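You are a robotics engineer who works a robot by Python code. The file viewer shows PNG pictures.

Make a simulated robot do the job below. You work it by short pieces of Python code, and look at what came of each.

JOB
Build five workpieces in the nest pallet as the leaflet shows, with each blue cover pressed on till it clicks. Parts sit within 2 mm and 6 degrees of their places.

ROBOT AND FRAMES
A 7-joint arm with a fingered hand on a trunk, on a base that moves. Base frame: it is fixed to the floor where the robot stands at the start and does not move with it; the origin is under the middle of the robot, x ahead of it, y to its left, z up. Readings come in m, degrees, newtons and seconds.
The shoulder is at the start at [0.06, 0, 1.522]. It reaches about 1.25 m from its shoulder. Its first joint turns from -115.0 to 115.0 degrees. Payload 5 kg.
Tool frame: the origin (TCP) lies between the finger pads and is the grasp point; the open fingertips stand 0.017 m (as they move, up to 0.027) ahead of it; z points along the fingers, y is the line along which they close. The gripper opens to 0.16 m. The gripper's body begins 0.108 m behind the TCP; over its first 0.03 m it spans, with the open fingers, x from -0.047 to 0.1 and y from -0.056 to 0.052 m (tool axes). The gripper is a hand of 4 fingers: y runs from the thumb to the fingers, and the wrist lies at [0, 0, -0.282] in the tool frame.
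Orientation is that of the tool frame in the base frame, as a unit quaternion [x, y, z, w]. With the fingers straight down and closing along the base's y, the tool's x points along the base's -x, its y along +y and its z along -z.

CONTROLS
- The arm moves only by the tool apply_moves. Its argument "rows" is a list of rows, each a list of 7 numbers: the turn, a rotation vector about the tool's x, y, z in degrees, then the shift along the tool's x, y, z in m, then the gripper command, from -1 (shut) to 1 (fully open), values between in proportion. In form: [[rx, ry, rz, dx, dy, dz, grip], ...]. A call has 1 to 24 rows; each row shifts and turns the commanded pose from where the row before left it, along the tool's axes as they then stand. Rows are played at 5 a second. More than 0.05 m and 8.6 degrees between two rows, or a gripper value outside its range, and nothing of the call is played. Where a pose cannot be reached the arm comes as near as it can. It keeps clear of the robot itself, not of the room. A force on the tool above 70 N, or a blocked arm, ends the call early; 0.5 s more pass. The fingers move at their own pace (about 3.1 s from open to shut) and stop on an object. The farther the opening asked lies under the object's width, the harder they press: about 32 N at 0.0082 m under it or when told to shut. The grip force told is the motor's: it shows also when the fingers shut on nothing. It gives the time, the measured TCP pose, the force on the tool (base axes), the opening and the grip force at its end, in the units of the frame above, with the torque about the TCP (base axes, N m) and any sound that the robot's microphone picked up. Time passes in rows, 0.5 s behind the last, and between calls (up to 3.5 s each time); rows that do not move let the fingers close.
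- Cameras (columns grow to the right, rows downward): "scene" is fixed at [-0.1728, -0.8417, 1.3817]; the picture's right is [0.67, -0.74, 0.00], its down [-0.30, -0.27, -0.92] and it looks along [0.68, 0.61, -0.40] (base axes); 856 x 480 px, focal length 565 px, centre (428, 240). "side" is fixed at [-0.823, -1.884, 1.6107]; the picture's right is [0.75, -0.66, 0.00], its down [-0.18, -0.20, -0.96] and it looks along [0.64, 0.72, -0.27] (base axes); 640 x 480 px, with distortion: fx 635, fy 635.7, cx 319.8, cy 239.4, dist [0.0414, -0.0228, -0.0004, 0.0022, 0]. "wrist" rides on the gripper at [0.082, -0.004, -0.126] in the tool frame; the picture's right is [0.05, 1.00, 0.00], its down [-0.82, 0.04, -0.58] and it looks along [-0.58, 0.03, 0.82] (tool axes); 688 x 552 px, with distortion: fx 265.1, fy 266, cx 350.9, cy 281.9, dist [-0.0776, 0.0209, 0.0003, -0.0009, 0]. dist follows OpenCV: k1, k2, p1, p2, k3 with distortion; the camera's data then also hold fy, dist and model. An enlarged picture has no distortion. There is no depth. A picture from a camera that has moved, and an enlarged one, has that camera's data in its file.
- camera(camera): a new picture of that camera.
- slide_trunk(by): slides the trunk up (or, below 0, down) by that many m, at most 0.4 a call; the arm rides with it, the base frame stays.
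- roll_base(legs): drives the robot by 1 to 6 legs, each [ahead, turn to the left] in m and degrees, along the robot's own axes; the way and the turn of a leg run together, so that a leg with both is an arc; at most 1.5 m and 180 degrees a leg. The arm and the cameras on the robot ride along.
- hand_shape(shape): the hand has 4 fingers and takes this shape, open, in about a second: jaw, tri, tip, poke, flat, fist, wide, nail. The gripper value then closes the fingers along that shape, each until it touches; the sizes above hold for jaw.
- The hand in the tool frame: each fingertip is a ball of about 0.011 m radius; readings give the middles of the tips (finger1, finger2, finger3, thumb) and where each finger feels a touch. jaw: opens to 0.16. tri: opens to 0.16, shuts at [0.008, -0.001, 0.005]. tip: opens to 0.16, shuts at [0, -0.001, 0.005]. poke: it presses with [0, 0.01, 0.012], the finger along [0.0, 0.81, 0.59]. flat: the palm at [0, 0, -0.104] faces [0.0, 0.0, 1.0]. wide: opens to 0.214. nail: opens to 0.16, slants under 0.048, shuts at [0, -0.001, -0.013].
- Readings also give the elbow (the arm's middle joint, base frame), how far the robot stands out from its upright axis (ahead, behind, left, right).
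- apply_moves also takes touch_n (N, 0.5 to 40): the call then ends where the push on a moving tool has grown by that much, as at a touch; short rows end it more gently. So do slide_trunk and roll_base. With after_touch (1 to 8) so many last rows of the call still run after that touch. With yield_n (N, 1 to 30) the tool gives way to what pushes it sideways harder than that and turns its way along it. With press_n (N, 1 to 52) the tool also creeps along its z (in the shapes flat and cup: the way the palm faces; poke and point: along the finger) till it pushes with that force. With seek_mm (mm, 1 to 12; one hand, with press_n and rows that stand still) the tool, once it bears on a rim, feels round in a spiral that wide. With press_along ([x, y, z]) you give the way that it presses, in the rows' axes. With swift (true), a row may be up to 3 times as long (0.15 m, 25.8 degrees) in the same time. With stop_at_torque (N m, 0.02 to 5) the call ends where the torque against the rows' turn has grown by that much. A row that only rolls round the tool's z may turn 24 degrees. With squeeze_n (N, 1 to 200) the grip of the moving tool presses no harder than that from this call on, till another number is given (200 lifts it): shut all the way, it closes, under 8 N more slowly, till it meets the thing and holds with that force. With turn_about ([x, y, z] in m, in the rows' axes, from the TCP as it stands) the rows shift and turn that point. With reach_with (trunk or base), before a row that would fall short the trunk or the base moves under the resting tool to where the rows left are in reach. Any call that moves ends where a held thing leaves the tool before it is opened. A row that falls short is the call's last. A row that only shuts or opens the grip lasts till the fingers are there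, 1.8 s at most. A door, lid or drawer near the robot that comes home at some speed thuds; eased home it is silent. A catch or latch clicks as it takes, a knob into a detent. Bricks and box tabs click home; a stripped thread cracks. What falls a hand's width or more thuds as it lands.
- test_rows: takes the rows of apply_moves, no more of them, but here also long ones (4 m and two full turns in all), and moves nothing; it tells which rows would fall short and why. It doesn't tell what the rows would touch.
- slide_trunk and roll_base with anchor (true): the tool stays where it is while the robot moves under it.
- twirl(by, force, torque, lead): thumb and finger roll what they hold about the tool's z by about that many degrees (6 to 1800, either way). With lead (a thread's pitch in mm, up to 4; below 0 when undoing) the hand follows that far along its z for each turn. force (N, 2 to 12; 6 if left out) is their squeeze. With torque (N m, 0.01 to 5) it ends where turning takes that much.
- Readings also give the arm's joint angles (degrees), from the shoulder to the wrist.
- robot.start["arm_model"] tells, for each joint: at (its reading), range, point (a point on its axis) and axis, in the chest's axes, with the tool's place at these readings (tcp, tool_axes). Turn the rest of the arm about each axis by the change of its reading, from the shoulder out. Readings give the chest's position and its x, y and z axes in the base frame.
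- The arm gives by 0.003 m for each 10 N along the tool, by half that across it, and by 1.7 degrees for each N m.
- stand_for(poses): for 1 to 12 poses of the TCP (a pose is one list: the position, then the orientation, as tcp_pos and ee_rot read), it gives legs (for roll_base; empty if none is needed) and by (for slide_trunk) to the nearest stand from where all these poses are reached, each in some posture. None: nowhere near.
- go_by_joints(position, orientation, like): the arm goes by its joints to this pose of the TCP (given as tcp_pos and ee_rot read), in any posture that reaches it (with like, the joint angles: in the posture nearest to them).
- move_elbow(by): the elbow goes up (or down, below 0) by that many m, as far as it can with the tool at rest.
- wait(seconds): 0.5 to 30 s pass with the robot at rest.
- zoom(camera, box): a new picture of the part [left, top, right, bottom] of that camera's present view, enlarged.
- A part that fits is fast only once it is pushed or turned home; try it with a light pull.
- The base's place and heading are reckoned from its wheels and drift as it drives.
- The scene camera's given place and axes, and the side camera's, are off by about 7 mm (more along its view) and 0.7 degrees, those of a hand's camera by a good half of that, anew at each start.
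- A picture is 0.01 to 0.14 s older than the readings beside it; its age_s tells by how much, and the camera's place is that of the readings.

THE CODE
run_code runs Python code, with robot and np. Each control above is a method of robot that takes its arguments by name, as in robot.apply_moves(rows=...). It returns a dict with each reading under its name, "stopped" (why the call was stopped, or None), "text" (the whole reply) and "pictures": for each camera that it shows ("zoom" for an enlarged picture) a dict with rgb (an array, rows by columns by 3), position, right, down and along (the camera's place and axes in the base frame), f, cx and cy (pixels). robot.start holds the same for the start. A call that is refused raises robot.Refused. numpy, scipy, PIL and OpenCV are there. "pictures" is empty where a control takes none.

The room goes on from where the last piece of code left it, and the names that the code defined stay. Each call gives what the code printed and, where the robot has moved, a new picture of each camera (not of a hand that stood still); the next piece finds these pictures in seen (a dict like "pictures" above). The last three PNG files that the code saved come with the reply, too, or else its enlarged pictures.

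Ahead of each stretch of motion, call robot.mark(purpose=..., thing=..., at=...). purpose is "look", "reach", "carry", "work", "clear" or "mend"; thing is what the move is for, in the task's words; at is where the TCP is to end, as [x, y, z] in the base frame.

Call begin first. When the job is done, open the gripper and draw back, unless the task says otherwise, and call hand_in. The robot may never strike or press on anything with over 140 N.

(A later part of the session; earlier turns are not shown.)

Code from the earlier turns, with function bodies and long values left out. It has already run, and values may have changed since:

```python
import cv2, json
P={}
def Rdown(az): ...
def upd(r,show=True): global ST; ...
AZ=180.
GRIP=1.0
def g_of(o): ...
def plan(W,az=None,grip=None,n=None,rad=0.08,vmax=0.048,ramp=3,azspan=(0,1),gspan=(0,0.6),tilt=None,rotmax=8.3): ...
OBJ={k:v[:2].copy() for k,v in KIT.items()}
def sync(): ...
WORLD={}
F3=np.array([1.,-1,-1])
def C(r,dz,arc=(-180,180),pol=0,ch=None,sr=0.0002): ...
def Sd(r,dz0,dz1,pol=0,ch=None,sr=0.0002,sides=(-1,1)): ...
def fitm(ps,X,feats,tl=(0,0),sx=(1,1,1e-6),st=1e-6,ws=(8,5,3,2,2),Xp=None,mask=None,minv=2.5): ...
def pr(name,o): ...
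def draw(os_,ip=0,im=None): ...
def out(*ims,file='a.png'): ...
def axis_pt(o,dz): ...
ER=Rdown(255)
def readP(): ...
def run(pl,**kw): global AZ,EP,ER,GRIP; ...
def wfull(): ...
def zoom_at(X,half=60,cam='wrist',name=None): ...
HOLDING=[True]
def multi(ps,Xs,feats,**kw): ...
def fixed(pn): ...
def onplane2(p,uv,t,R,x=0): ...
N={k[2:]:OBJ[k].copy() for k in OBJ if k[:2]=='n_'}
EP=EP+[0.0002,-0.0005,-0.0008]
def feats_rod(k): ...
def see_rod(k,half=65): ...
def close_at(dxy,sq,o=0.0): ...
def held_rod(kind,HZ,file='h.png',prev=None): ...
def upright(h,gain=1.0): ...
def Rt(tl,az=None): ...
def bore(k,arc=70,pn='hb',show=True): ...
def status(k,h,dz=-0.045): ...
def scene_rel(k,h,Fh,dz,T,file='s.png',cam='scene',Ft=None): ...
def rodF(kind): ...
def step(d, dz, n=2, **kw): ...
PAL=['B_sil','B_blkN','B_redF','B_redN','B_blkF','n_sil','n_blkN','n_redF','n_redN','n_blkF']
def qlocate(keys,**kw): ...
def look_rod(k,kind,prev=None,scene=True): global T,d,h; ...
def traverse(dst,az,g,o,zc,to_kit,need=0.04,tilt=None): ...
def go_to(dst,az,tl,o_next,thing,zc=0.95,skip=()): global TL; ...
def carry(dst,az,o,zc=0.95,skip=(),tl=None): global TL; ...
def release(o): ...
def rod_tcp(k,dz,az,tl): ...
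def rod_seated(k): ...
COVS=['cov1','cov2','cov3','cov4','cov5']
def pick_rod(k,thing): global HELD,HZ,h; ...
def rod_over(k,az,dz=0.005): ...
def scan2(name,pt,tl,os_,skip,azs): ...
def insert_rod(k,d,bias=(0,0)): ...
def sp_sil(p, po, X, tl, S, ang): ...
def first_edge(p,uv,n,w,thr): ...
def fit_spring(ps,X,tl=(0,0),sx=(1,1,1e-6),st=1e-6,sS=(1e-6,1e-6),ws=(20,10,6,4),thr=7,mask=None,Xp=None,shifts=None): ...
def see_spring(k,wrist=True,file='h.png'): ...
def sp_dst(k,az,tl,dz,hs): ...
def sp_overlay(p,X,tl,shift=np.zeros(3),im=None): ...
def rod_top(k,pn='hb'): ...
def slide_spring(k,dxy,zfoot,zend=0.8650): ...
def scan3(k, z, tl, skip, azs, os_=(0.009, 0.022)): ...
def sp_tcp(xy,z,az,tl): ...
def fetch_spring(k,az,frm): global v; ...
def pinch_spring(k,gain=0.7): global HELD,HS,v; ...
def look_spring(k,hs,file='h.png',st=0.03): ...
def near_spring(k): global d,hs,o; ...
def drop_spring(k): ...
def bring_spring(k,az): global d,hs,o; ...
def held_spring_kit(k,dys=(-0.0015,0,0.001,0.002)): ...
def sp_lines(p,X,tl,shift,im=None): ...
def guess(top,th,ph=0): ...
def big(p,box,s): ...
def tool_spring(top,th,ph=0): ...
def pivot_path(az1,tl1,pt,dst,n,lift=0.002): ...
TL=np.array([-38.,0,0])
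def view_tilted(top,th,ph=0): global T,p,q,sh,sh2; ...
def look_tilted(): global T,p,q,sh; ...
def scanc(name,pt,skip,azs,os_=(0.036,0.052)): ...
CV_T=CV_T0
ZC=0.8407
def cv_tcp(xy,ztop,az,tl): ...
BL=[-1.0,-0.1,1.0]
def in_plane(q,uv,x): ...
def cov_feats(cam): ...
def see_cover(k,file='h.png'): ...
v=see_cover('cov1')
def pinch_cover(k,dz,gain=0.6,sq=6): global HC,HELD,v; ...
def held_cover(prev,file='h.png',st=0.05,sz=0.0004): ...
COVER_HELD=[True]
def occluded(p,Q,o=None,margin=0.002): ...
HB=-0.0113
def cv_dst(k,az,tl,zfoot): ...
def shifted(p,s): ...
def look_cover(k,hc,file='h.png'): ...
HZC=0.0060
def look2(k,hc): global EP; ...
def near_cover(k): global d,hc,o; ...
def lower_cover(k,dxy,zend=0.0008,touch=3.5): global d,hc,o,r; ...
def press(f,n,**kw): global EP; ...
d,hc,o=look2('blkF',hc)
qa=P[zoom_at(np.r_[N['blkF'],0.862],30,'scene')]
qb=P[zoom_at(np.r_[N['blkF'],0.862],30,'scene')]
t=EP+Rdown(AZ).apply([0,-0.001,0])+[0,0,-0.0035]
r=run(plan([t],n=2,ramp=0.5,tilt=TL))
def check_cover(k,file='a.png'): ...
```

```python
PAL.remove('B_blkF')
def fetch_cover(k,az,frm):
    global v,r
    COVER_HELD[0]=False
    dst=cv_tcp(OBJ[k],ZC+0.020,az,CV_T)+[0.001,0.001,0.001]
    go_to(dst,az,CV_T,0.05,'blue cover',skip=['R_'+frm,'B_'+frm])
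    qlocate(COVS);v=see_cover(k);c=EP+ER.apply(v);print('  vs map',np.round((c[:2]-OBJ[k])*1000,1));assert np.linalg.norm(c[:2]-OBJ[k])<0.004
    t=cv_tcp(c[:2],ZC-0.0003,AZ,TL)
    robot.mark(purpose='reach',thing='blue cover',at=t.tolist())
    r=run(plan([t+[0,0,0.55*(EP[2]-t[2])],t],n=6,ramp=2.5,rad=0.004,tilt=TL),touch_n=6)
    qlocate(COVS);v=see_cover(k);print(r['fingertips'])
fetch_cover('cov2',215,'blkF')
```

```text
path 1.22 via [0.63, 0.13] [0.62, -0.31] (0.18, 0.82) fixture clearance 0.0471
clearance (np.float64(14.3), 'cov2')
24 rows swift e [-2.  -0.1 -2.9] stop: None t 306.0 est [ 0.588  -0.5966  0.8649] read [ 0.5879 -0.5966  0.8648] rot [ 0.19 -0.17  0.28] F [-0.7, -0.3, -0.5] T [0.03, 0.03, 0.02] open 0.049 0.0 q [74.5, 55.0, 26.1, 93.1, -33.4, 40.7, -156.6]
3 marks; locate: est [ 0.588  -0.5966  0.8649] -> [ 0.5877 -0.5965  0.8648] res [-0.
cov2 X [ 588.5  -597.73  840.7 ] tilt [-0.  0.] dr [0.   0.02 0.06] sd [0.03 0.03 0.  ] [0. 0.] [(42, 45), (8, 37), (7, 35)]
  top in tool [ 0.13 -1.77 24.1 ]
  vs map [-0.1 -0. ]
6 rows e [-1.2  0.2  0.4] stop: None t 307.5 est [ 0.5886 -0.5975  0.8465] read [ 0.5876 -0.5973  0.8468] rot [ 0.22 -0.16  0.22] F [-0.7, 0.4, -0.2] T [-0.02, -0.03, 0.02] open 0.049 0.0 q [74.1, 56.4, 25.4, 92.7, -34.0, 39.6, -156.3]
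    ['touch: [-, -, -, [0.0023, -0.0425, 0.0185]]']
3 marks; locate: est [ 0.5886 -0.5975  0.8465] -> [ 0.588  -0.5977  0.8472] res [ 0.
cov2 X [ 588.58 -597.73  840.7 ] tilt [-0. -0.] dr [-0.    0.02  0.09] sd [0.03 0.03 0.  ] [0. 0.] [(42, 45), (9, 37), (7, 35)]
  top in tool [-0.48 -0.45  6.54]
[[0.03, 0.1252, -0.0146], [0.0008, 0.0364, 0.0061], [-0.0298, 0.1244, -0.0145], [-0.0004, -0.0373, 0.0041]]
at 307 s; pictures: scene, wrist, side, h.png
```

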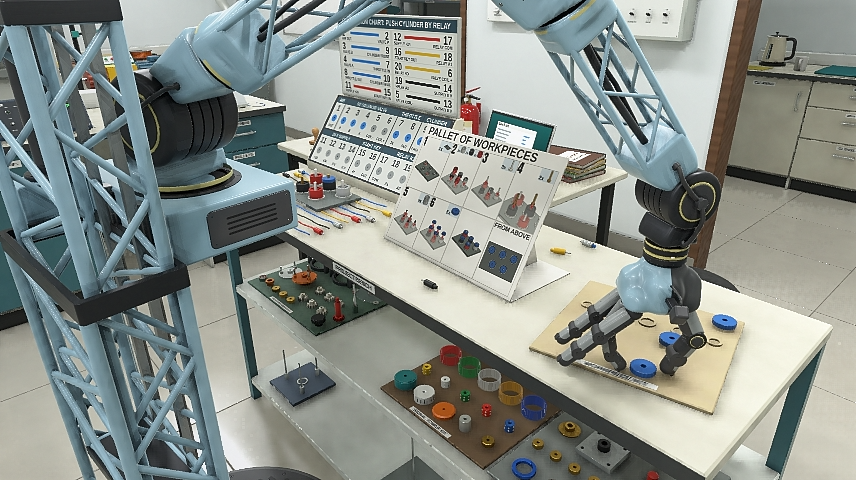

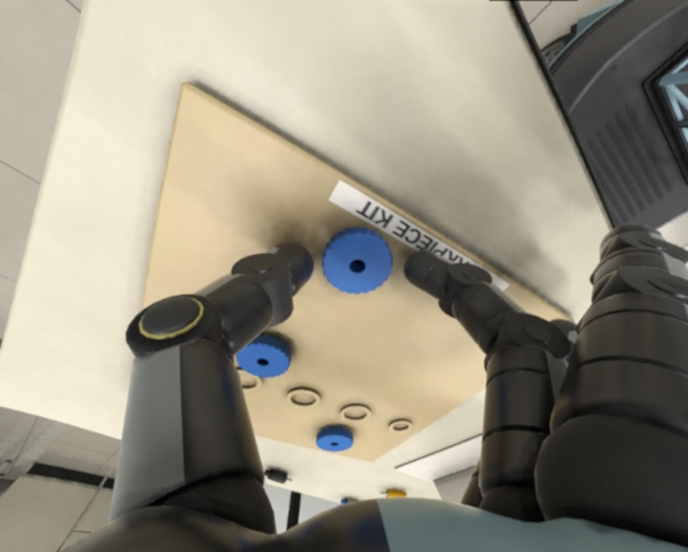

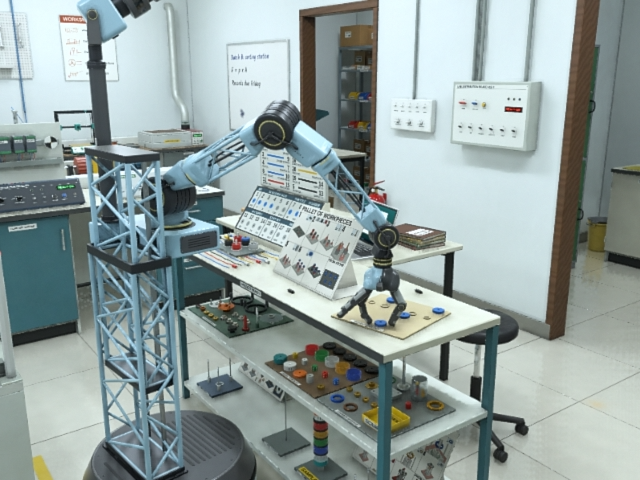

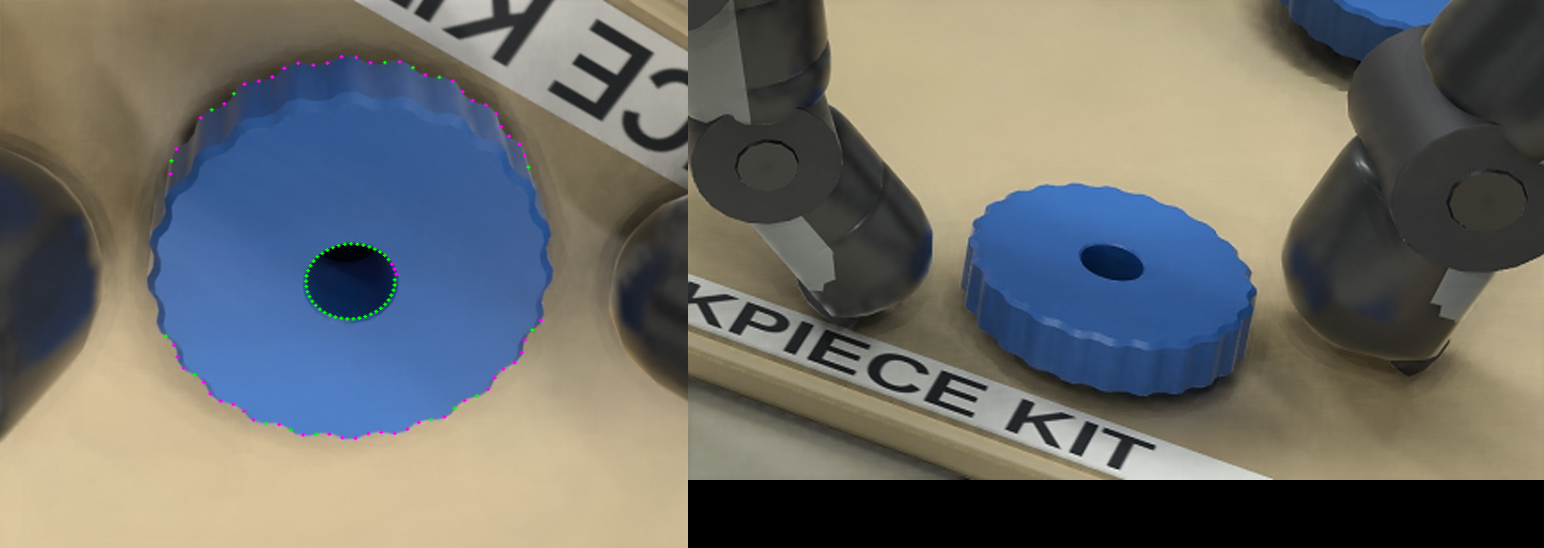

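```python
pinch_cover('cov2',0.0006,0.7)
HC=held_cover(dict(X=v*F3,tl=np.array([0.0175,0])),st=0.002,file='b.png')
```

```text
trim [ 0.69  0.1  -0.61]
2 rows e [ 1.5 -1.5  0.4] stop: None t 308.9 est [ 0.5888 -0.5977  0.8467] read [ 0.5901 -0.5991  0.8471] rot [ 0.48 -0.05  0.3 ] F [1.2, -1.1, 3.1] T [-0.11, -0.08, 0.02] open 0.034 5.7 q [73.9, 56.4, 25.4, 92.6, -34.1, 39.4, -156.1]
    ['touch: [-, [0.0001, 0.0194, 0.0071], -, [-0.0004, -0.0265, 0.0122]]']
    tips [[0.0299, 0.1129, -0.0051], [0.0001, 0.0272, 0.0055], [-0.03, 0.1091, -0.0028], [-0.0004, -0.0308, 0.0046]]
2 marks; locate: est [ 0.5888 -0.5977  0.8467] -> [ 0.5893 -0.5986  0.8479] res [ 0.
cov2 X [ 590.36 -598.64  840.7 ] tilt [0. 0.] dr [0.02 0.08 0.15] sd [0.03 0.03 0.  ] [0. 0.] [(41, 45), (8, 37), (6, 35)]
  top in tool [-0.85 -0.68  7.23]
held X [-0.59  0.68 -6.78] tilt [ 1. -0.] dr [0.02 0.04 0.11] sd [0.18 0.03 0.3 ] [0.1 0.1] [(34, 45), (7, 37), (6, 35)]
   hole px [331.5 301.4]
at 309 s; pictures: scene, wrist, side, h.png, b.png
```

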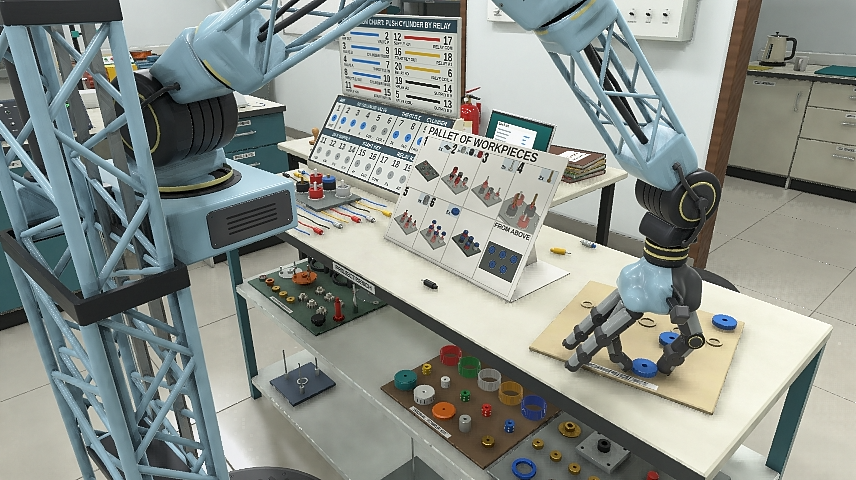

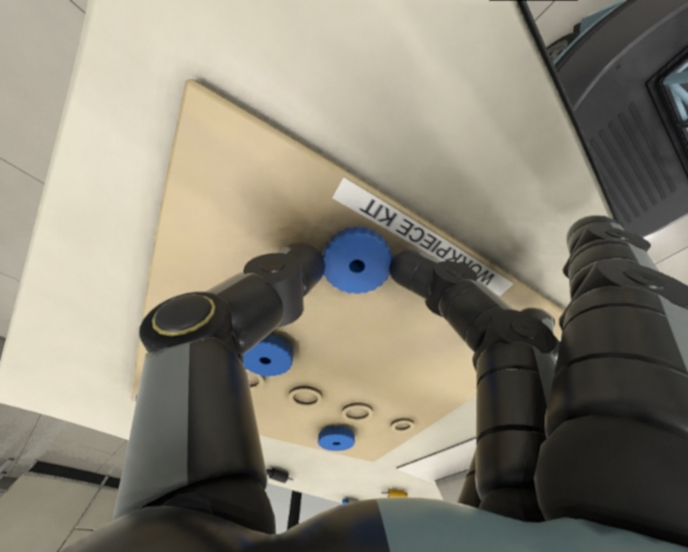

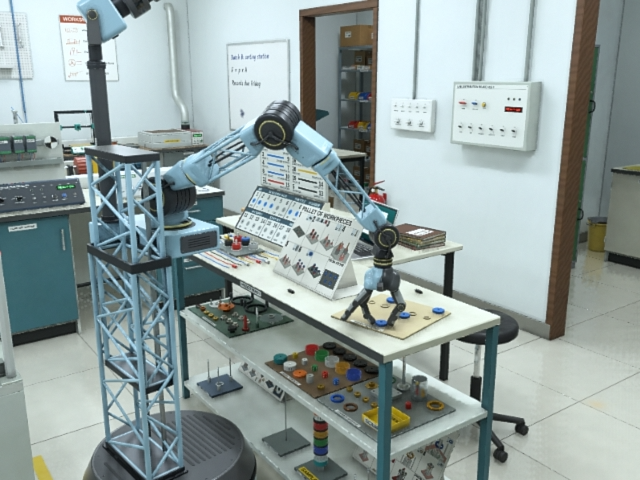

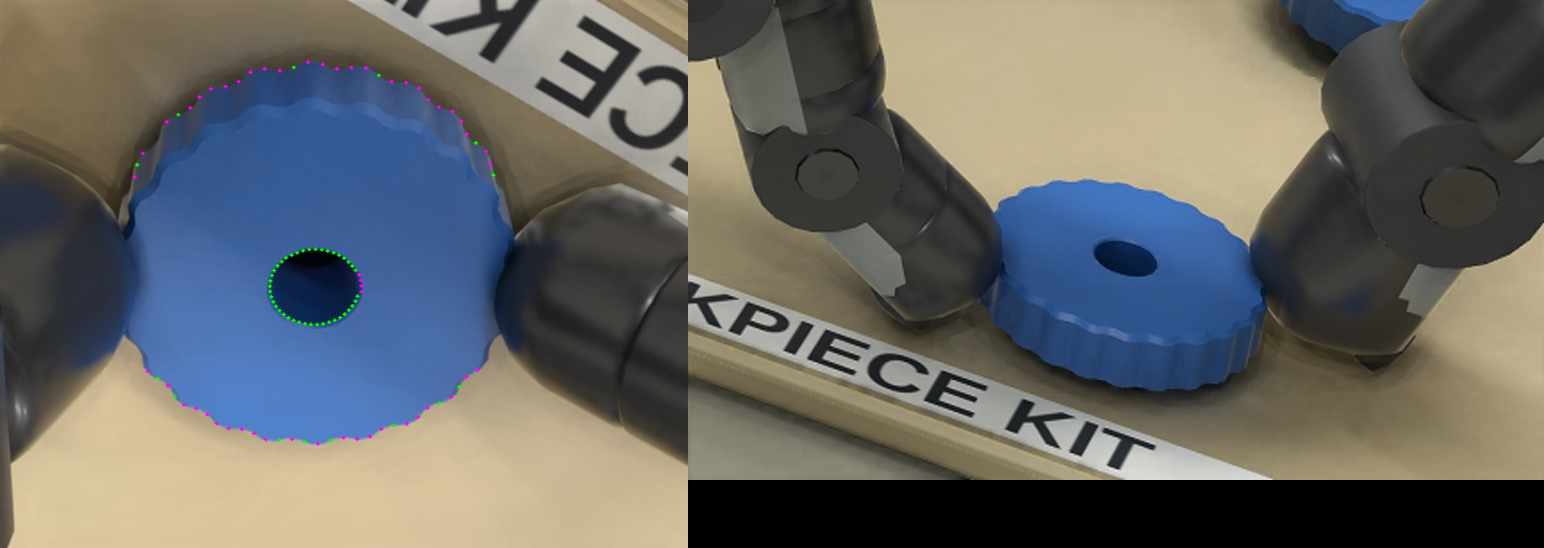

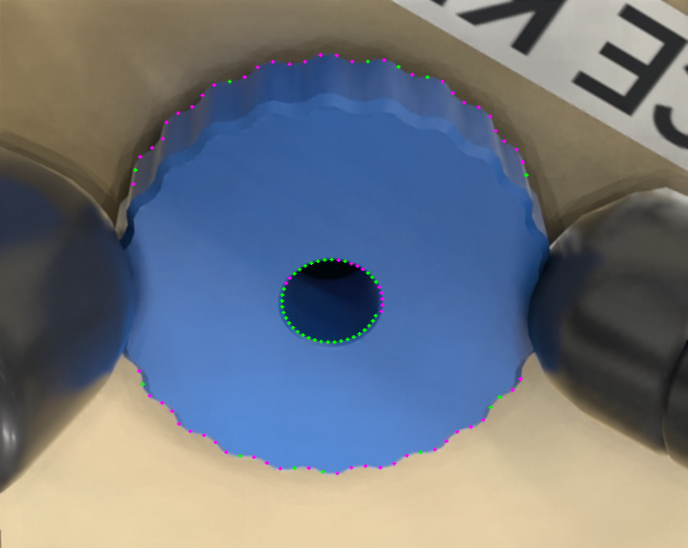

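```python
def bring_cover(k,az):
    global d,hc,o,r,HC
    COVER_HELD[0]=True;tl=np.array([-1.5,0,0])
    dst=cv_dst(k,az,tl,0.8837+0.008)+[-0.0008,-0.002,0.001];r=carry(dst,az,0.036,tl=tl)
    qlocate(PAL);HC=held_cover(dict(X=np.r_[HC['X'][:2],-HZC],tl=HC['tl']),file=None);d,hc,o=look2(k,HC)
HC['X']=np.array([0.0,0.0006,-0.006])
bring_cover('sil',234)
```

```text
path 1.145 via [0.62, -0.31] [0.63, 0.13] (0.18, 0.82) fixture clearance 0.0507
clearance (np.float64(20.6), 'R_sil')
24 rows swift e [-0.3  1.4 -0.5] stop: None t 314.2 est [0.8102 0.3945 0.9096] read [0.8102 0.3946 0.9096] rot [0.15 0.14 0.21] F [-0.7, -0.7, 0.8] T [-0.01, 0.02, 0.0] open 0.035 2.8 q [-11.3, 53.6, 31.1, 90.7, -33.5, 45.9, -87.8]
    ['touch: [-, [-0.0006, 0.0184, 0.0077], -, [-0.0005, -0.021, 0.0073]]']
    tips [[0.0296, 0.11, -0.003], [-0.0001, 0.0275, 0.0061], [-0.0299, 0.1066, -0.0003], [0.0001, -0.0295, 0.004]]
5 marks; locate: est [0.8102 0.3945 0.9096] -> [0.8098 0.3948 0.9109] res [ 0.22 -0.
held X [-0.56  0.55 -5.51] tilt [ 0.2 -0.7] dr [ 0.19  0.04 -0.04] sd [0.19 0.04 0.3 ] [0.3 0.4] [(26, 45), (10, 37), (8, 35)]
   hole px [333.3 308.7]
body [ 0.44  0.13 -0.  ] [(42, 50), (30, 35), (23, 28)] nest [-0.05  0.09] [(37, 37), (19, 30)]
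scene shift [-0.3 -0.3 -0.2] [(33, 35), (27, 28), (37, 42), (22, 30)] cover [(13, 45), (8, 37), (9, 35), (26, 45), (23, 37), (14, 35)]
foot-body mm [-1.25  1.05 28.62] tool [ -0.12   2.37 -28.57] lean [ 0.9 -1.8] top in tool [-0.79 -0.55  5.94] top z 0.9035
at 314 s; pictures: scene, wrist, side, h.png
```

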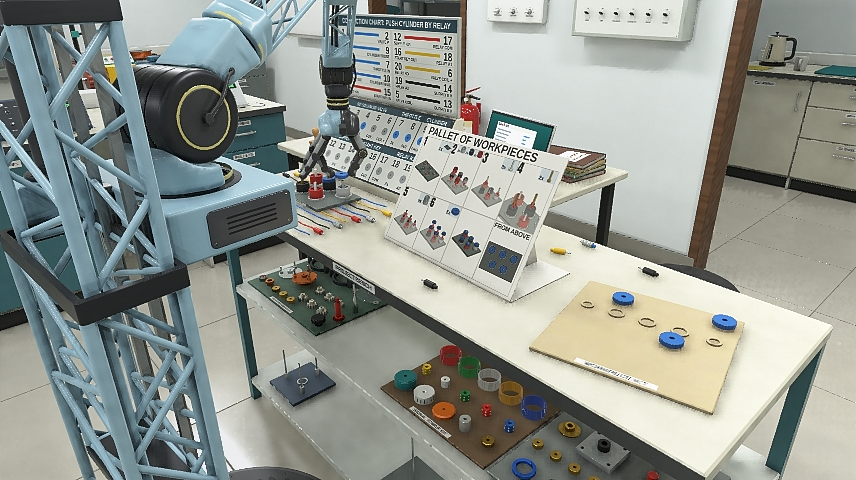

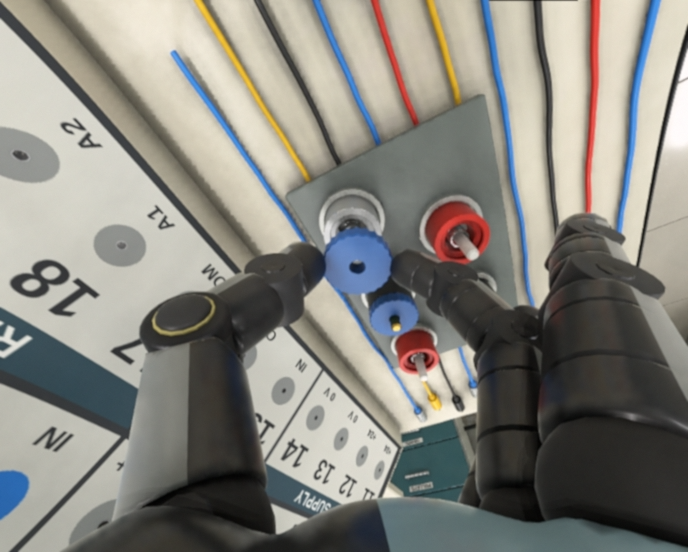

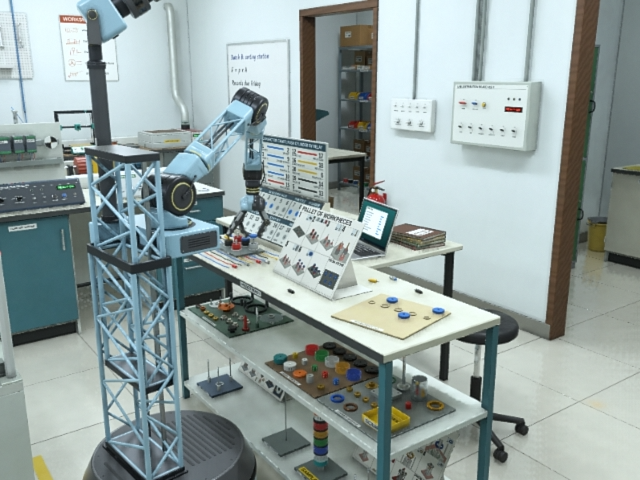

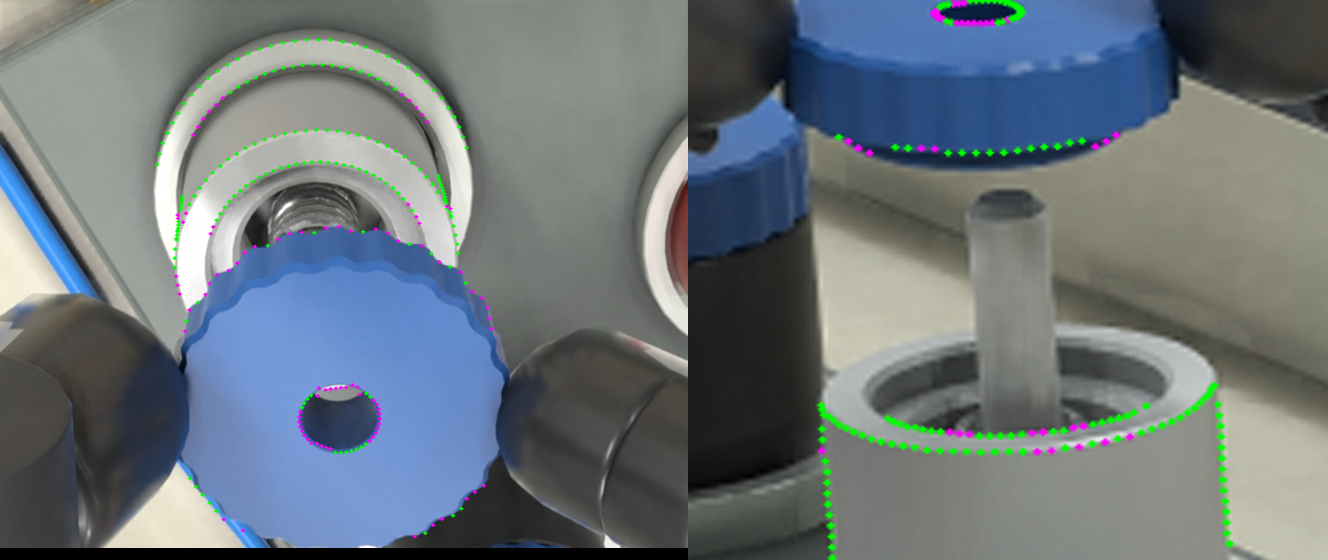

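```python
def near_cover(k,dtl=(0,0,0),gain=0.9,**kw):
    global d,hc,o,TL,r
    robot.mark(purpose='carry',thing='blue cover',at=np.r_[N[k],0.878].tolist())
    F_=axis_pt(hc,HB)*F3;f0=EP+ER.apply(F_);tl=TL+np.array(dtl,float)
    f1=f0+np.r_[-gain*d[:2],0.0201+0.0010-d[2]];t=f1-Rt(tl).apply(F_)
    r=run(plan([np.r_[t[:2],EP[2]+0.3*(t[2]-EP[2])],t],n=3,ramp=1,tilt=tl,rad=0.001),**kw);TL=tl
    qlocate(PAL);d,hc,o=look2(k,hc)
near_cover('sil',(1.5,0,0))
```

```text
3 rows e [ 0.9  0.5 -1.1] stop: None t 315.2 est [0.811  0.3947 0.9018] read [0.8118 0.3952 0.9009] rot [ 0.24 -0.04  0.16] F [-0.4, 0.0, 0.4] T [-0.05, 0.0, 0.0] open 0.034 2.9 q [-12.6, 53.7, 29.7, 91.0, -34.9, 44.6, -86.3]
    ['touch: [-, [-0.0008, 0.0191, 0.0083], -, [-0.0009, -0.0208, 0.0078]]']
5 marks; locate: est [0.811  0.3947 0.9018] -> [0.8114 0.3954 0.903 ] res [ 0.21 -0.
body [ 0.47  0.13 -0.  ] [(38, 50), (32, 35), (23, 28)] nest [-0.    0.05] [(36, 37), (20, 30)]
scene shift [-0.3 -0.4 -0.2] [(33, 35), (27, 28), (38, 42), (20, 30)] cover [(29, 45), (7, 37), (7, 35), (21, 45), (22, 37), (13, 35)]
foot-body mm [ 0.82  1.26 20.59] tool [ -1.5    0.07 -20.59] lean [1.5 0.8] top in tool [-0.62 -0.45  5.97] top z 0.8955
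at 315 s; pictures: scene, wrist, side, h.png
```

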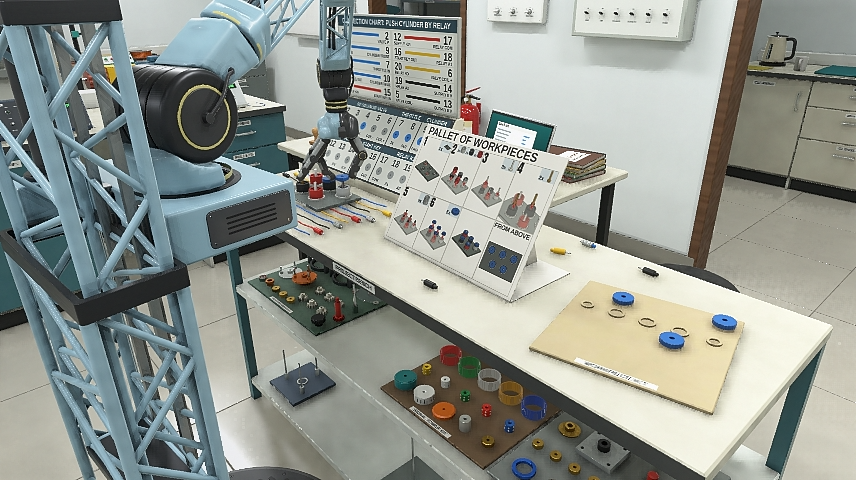

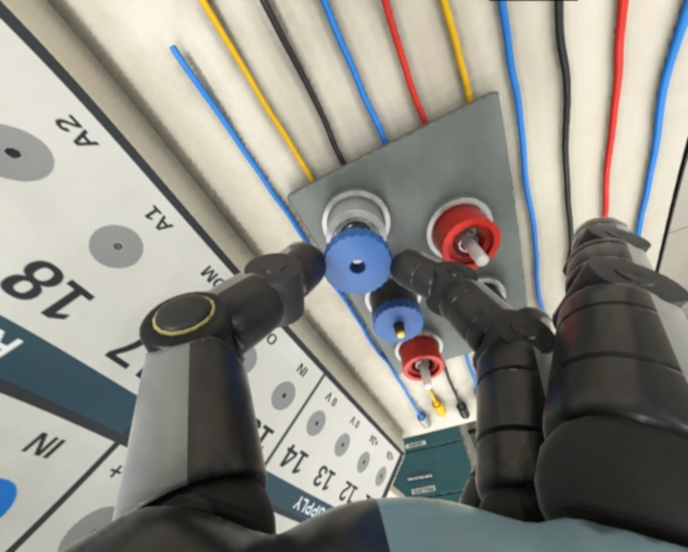

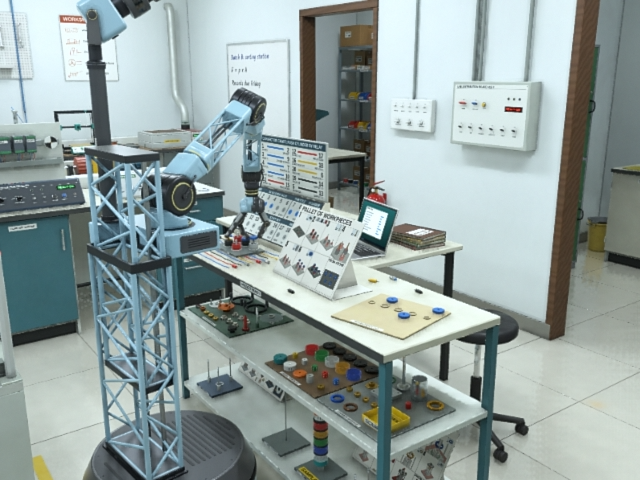

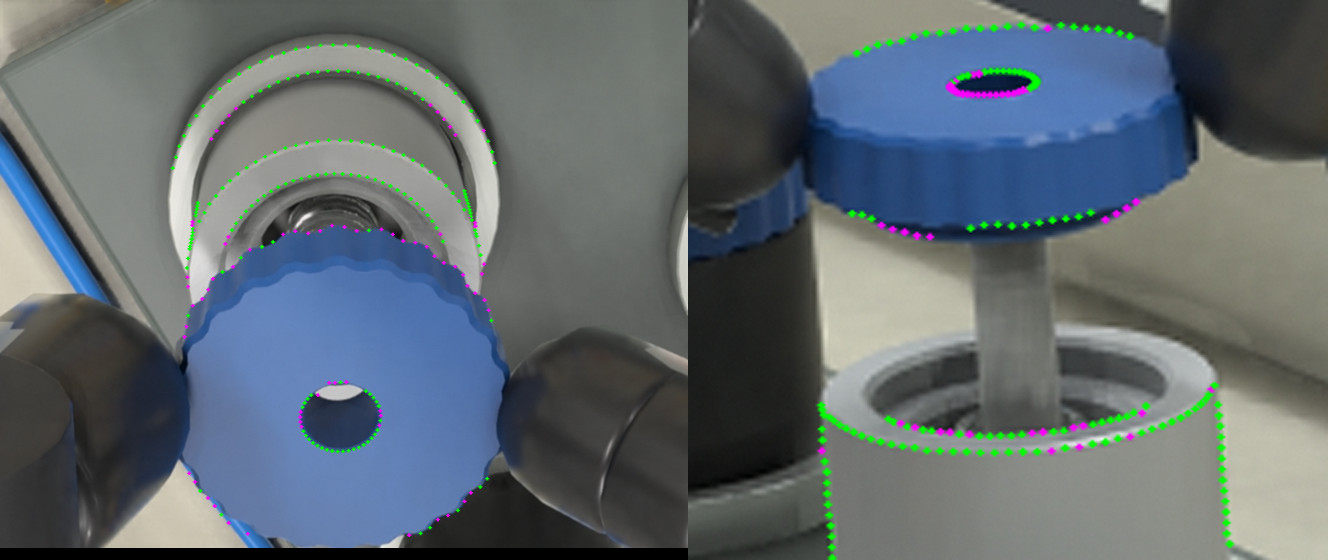

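```python
def lower_cover(k,dxy,zend=0.0008,touch=3.5):
    global d,hc,o,r
    t=EP+np.r_[-np.array(dxy),zend-d[2]];z1=EP[2]-max(0.0003,min(0.0015,d[2]-0.0203))
    robot.mark(purpose='carry',thing='blue cover',at=t.tolist())
    r=run(plan([np.r_[t[:2],z1],t],vmax=0.004,ramp=2.5,tilt=TL,rad=0.0005),touch_n=touch)
    qlocate(PAL);d,hc,o=look2(k,hc)
lower_cover('sil',[0.0006,0.0009])
```

```text
8 rows e [ 1. -2.  1.] stop: None t 317.1 est [0.8114 0.3948 0.8818] read [0.8123 0.3931 0.8827] rot [ 0.3 -0.1 -0. ] F [-0.4, 0.1, -0.7] T [-0.01, 0.0, -0.02] open 0.0343 3.3 q [-13.0, 55.2, 28.8, 90.9, -35.6, 43.2, -86.0]
    ['touch: [-, [-0.0012, 0.0193, 0.0081], -, [-0.0008, -0.0196, 0.0075]]']
6 marks; locate: est [0.8114 0.3948 0.8818] -> [0.8122 0.3941 0.883 ] res [ 0.05 -0.
body [ 0.48  0.78 -0.  ] [(7, 50), (0, 35), (7, 28)] nest [0.14 0.27] [(35, 37), (18, 30)]
scene shift [ 0.1 -0.6 -0.3] [(31, 35), (26, 28)] cover [(20, 45), (6, 37), (8, 35), (8, 45), (19, 37), (18, 35)]
foot-body mm [ 1.51 -0.28  0.74] tool [-0.66 -1.38 -0.74] lean [1.4 0.4] top in tool [-0.4  -0.29  5.91] top z 0.8756
at 317 s; pictures: scene, wrist, side, h.png
```

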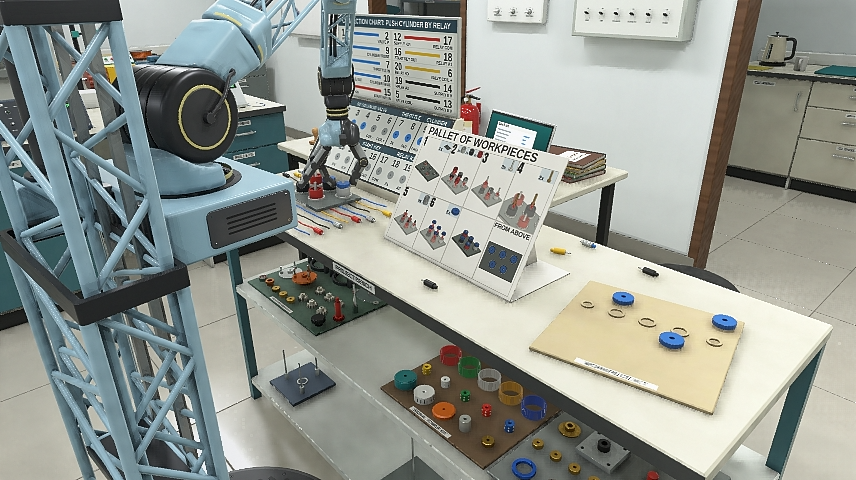

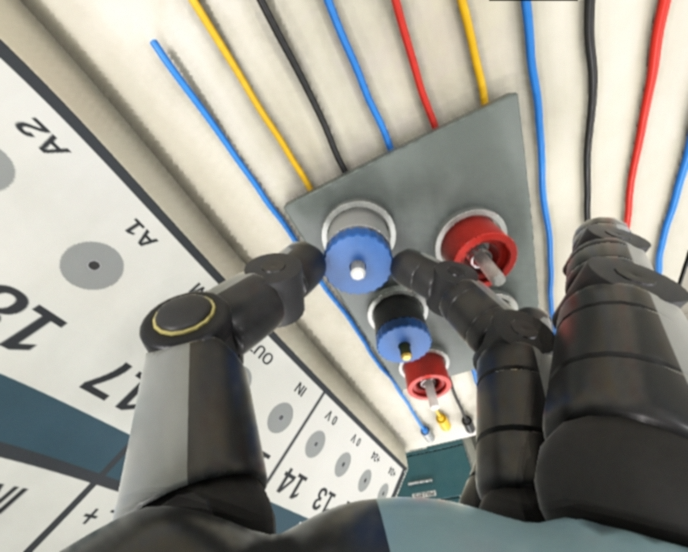

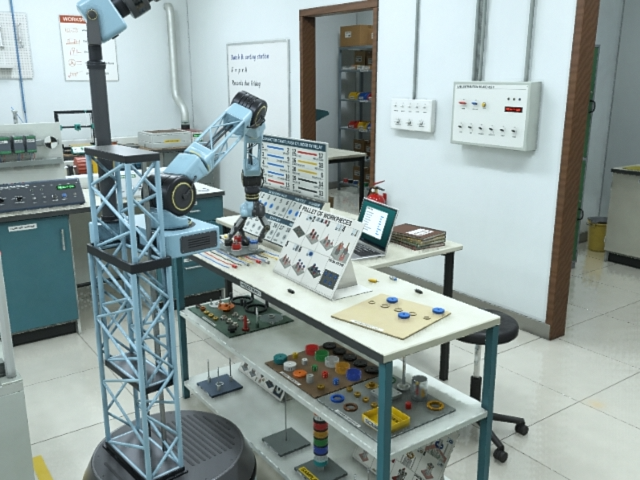

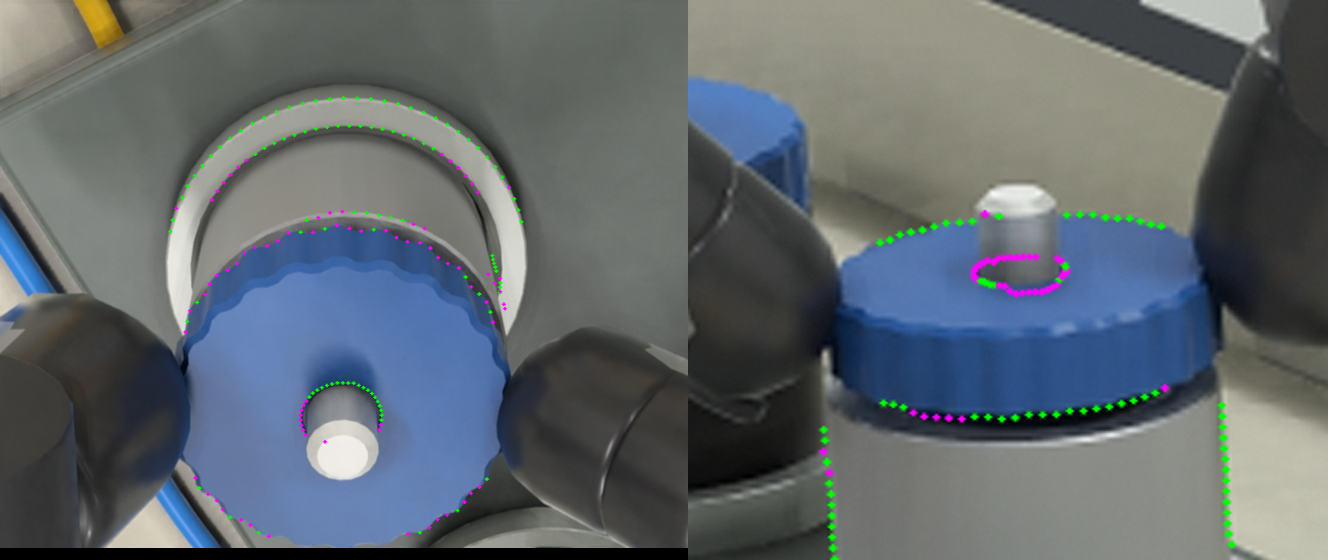

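```python
def trim_cover(k,dxy,dz=0.0,**kw):
    global d,hc,o,r
    t=EP+np.r_[-np.array(dxy),-dz]
    robot.mark(purpose='carry',thing='blue cover',at=t.tolist())
    r=run(([(t,ER,GRIP)],AZ),**kw);qlocate(PAL);d,hc,o=look2(k,hc)
trim_cover('sil',[0.0008,-0.0003],0.0003,squeeze_n=7)
```

```text
1 rows e [-0.2 -1.8  0.1] stop: None t 317.7 est [0.8117 0.3948 0.8813] read [0.8116 0.3931 0.8813] rot [ 0.23 -0.06  0.04] F [-0.7, 0.1, 0.5] T [0.03, -0.01, 0.0] open 0.0343 3.1 q [-13.0, 55.2, 28.8, 91.0, -35.6, 43.1, -85.9]
    ['touch: [-, [-0.0009, 0.0202, 0.0078], -, [-0.0012, -0.0202, 0.0079]]']
5 marks; locate: est [0.8117 0.3948 0.8813] -> [0.8115 0.3938 0.8824] res [ 0.09 -0.
body [ 0.57  0.05 -0.  ] [(13, 50), (0, 35), (8, 28)] nest [0.07 0.16] [(36, 37), (18, 30)]
scene shift [ 0.1 -0.4 -0.3] [(34, 35), (24, 28)] cover [(18, 45), (7, 37), (10, 35), (18, 45), (17, 37), (18, 35)]
foot-body mm [ 1.   -0.26  0.17] tool [-0.38 -0.96 -0.17] lean [1.9 0.5] top in tool [-0.5  -0.26  5.95] top z 0.8751
at 318 s; pictures: scene, wrist, side, h.png
```

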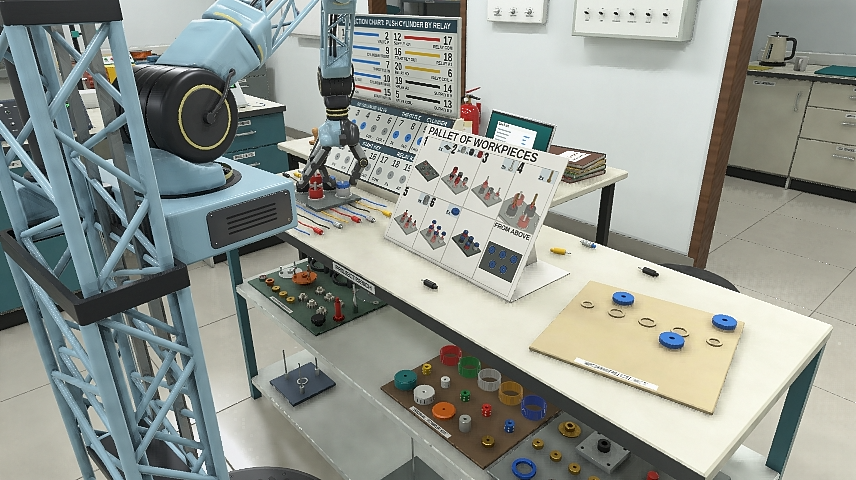

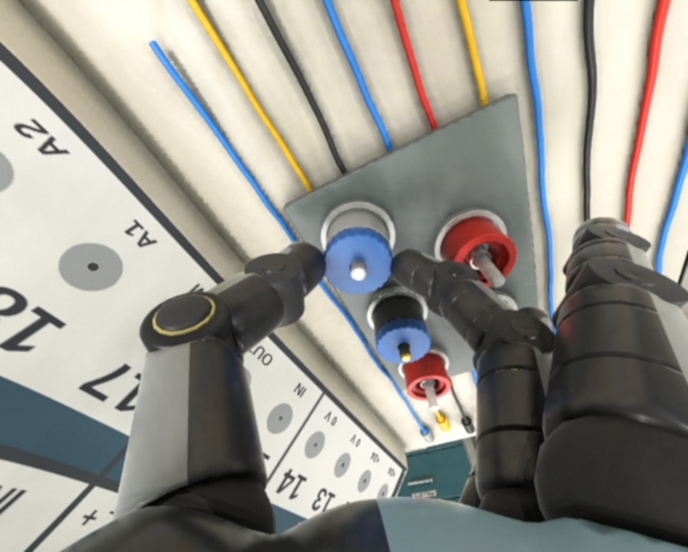

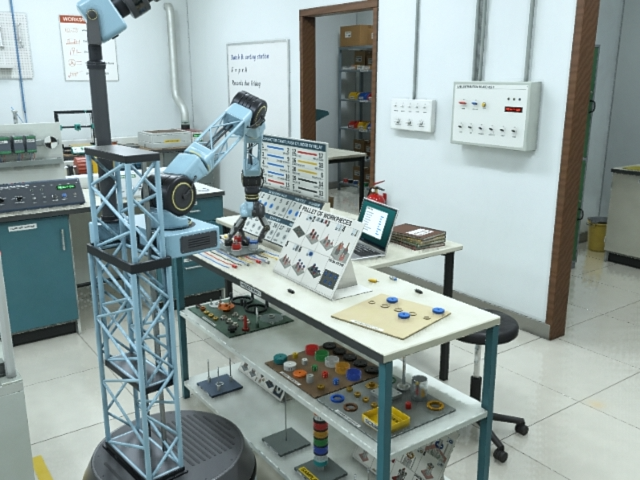

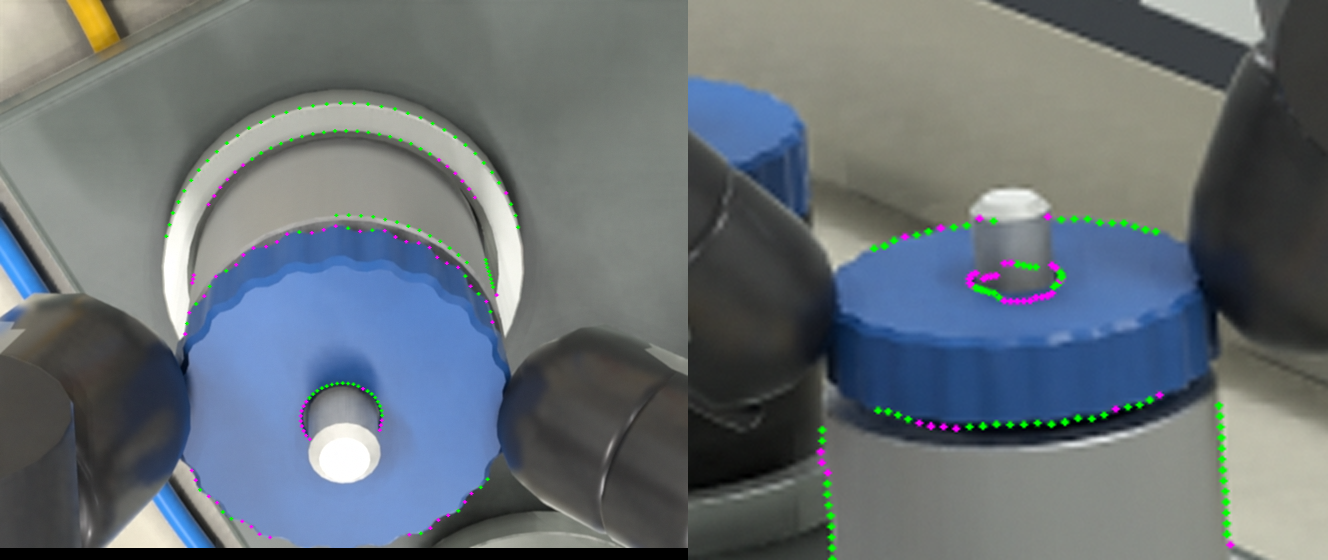

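```python
def press(f,n,**kw):
    global EP
    z0=readP()[2]
    r=robot.apply_moves(rows=[[0,0,0,0,0,0,GRIP]]*n,press_n=f,**kw);upd(r,False);sync();EP=np.r_[EP[:2],readP()[2]]
    print([l for l in r['text'].split('\n') if l.split(':')[0] in('time','tcp_pos','wrist_force','mean force','wrist_torque','opening','grip_force','touch','heard','stopped')],r['stopped']);print('sank',round((z0-readP()[2])*1000,1));return r
robot.mark(purpose='work',thing='blue cover',at=np.r_[EP[:2],0.8775].tolist())
GRIP=-1.0
r=press(7,6,squeeze_n=7)
qlocate(PAL);d,hc,o=look2('sil',hc)
```

```text
['time: 319.7', 'tcp_pos: [0.8112, 0.3927, 0.8775]', 'wrist_force: [-1.8, -1.1, 5.7]', 'mean force: [-1.02, -0.18, 6.02]', 'wrist_torque: [-0.04, -0.01, 0.01]', 'opening: 0.0346', 'grip_force: 7.2', 'touch: [-, [-0.0004, 0.0202, 0.007], -, [-0.0006, -0.0201, 0.0066]]', 'heard: snap'] None
sank 3.5
6 marks; locate: est [0.8119 0.3943 0.8779] -> [0.8114 0.3942 0.8781] res [ 0.15 -0.
body [0.5 0.8 0. ] [(22, 50), (0, 35), (5, 28)] nest [-0.19  0.15] [(29, 37), (17, 30)]
scene shift [ 0.3 -0.4 -0.3] [(35, 35), (25, 28)] cover [(12, 45), (5, 37), (16, 35), (19, 45), (17, 37), (21, 35)]
foot-body mm [ 0.73  0.47 -2.26] tool [-0.81 -0.31  2.26] lean [ 1.4 -0.3] top in tool [-1.47  0.16  6.05] top z 0.8726
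at 320 s; pictures: scene, wrist, side, h.png
```

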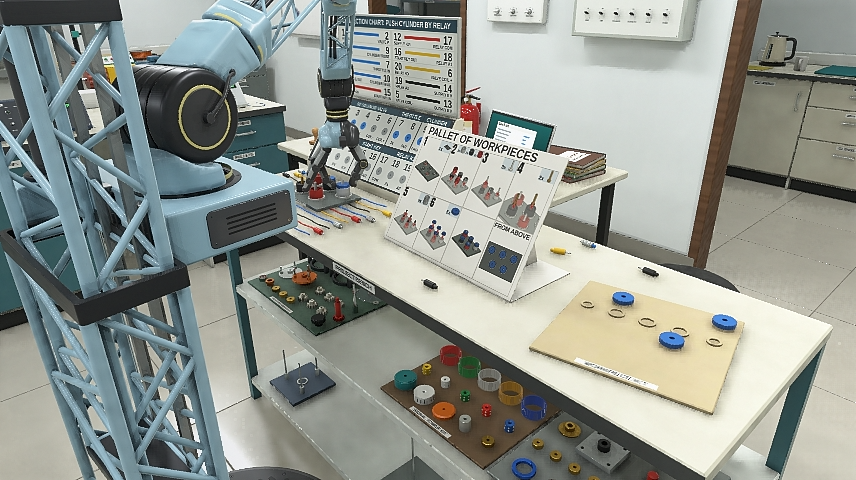

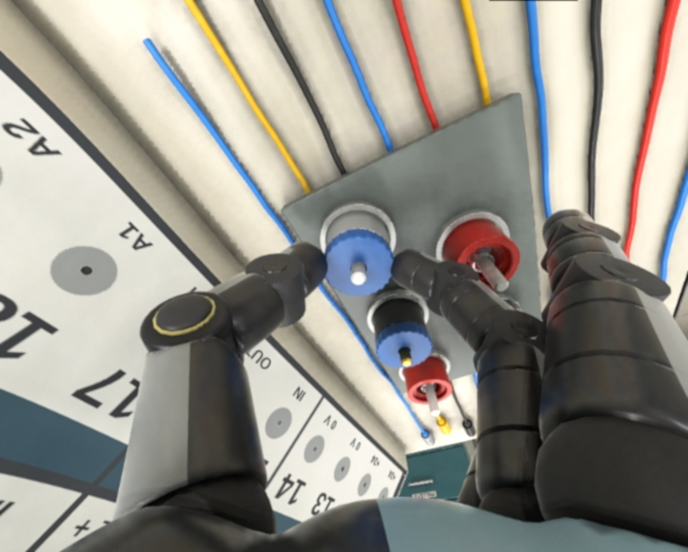

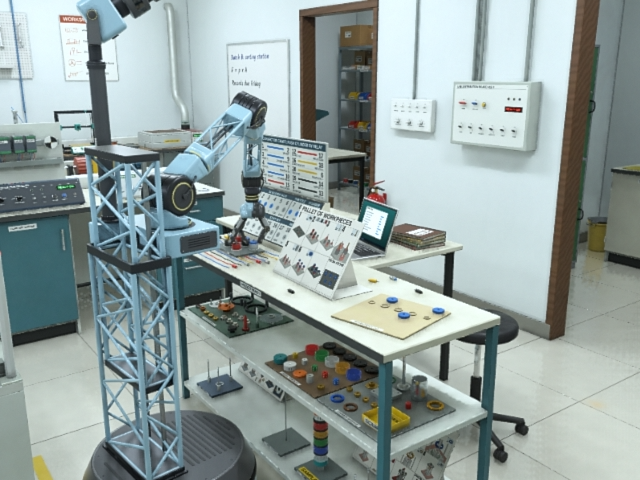

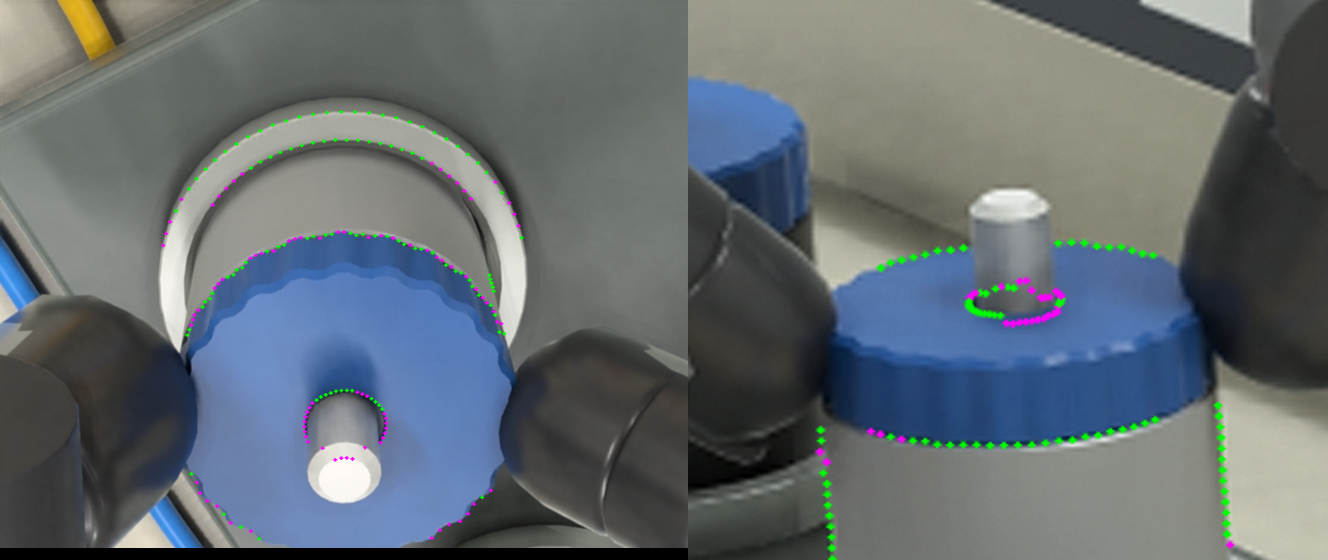

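```python
def let_go(k):
    global r
    t=EP+[0,0,0.0015];robot.mark(purpose='clear',thing='blue cover',at=t.tolist())
    r=run(([(t,ER,GRIP),(t,ER,g_of(0.049))],AZ));HOLDING[0]=False;COVER_HELD[0]=False
    check_cover(k);WORLD['B_'+k]=(N[k],0.02,0.8722)
    if 'B_'+k in PAL: PAL.remove('B_'+k)
let_go('sil')
for k in COVS: scanc(k,np.r_[OBJ[k],0.8407],[k],range(150,241,10))
```

```text
2 rows e [-0.1 -0.7 -4.7] stop: None t 321.6 est [0.8113 0.394  0.8798] read [0.8112 0.3933 0.8755] rot [ 0.25 -0.2  -0.05] F [-0.1, 0.2, 0.0] T [-0.01, -0.04, -0.01] open 0.0488 0.0 q [-13.2, 55.6, 28.5, 90.9, -35.8, 42.7, -85.7]
sil X [811.75 394.86 872.45] tilt [ 1.3 -0.5] dr [-0.    0.01 -0.05  0.    0.01] sd [0.25 0.31 0.14] [0.2 0.2] [(30, 35), (32, 35), (27, 28), (24, 28), (9, 28)]
cov3 150:6/-4 160:0/6 170:7/4 180:6/-4 190:10/1 200:16/13 210:12/14 220:9/9 230:4/4 240:0/0
cov4 150:12/12 160:13/17 170:15/22 180:13/26 190:13/20 200:16/10 210:14/5 220:11/6 230:9/12 240:8/7
cov5 150:29/29 160:34/34 170:29/40 180:23/27 190:15/14 200:6/6 210:6/0 220:5/0 230:-1/-2 240:-1/2
at 322 s; pictures: scene, wrist, side, a.png
```

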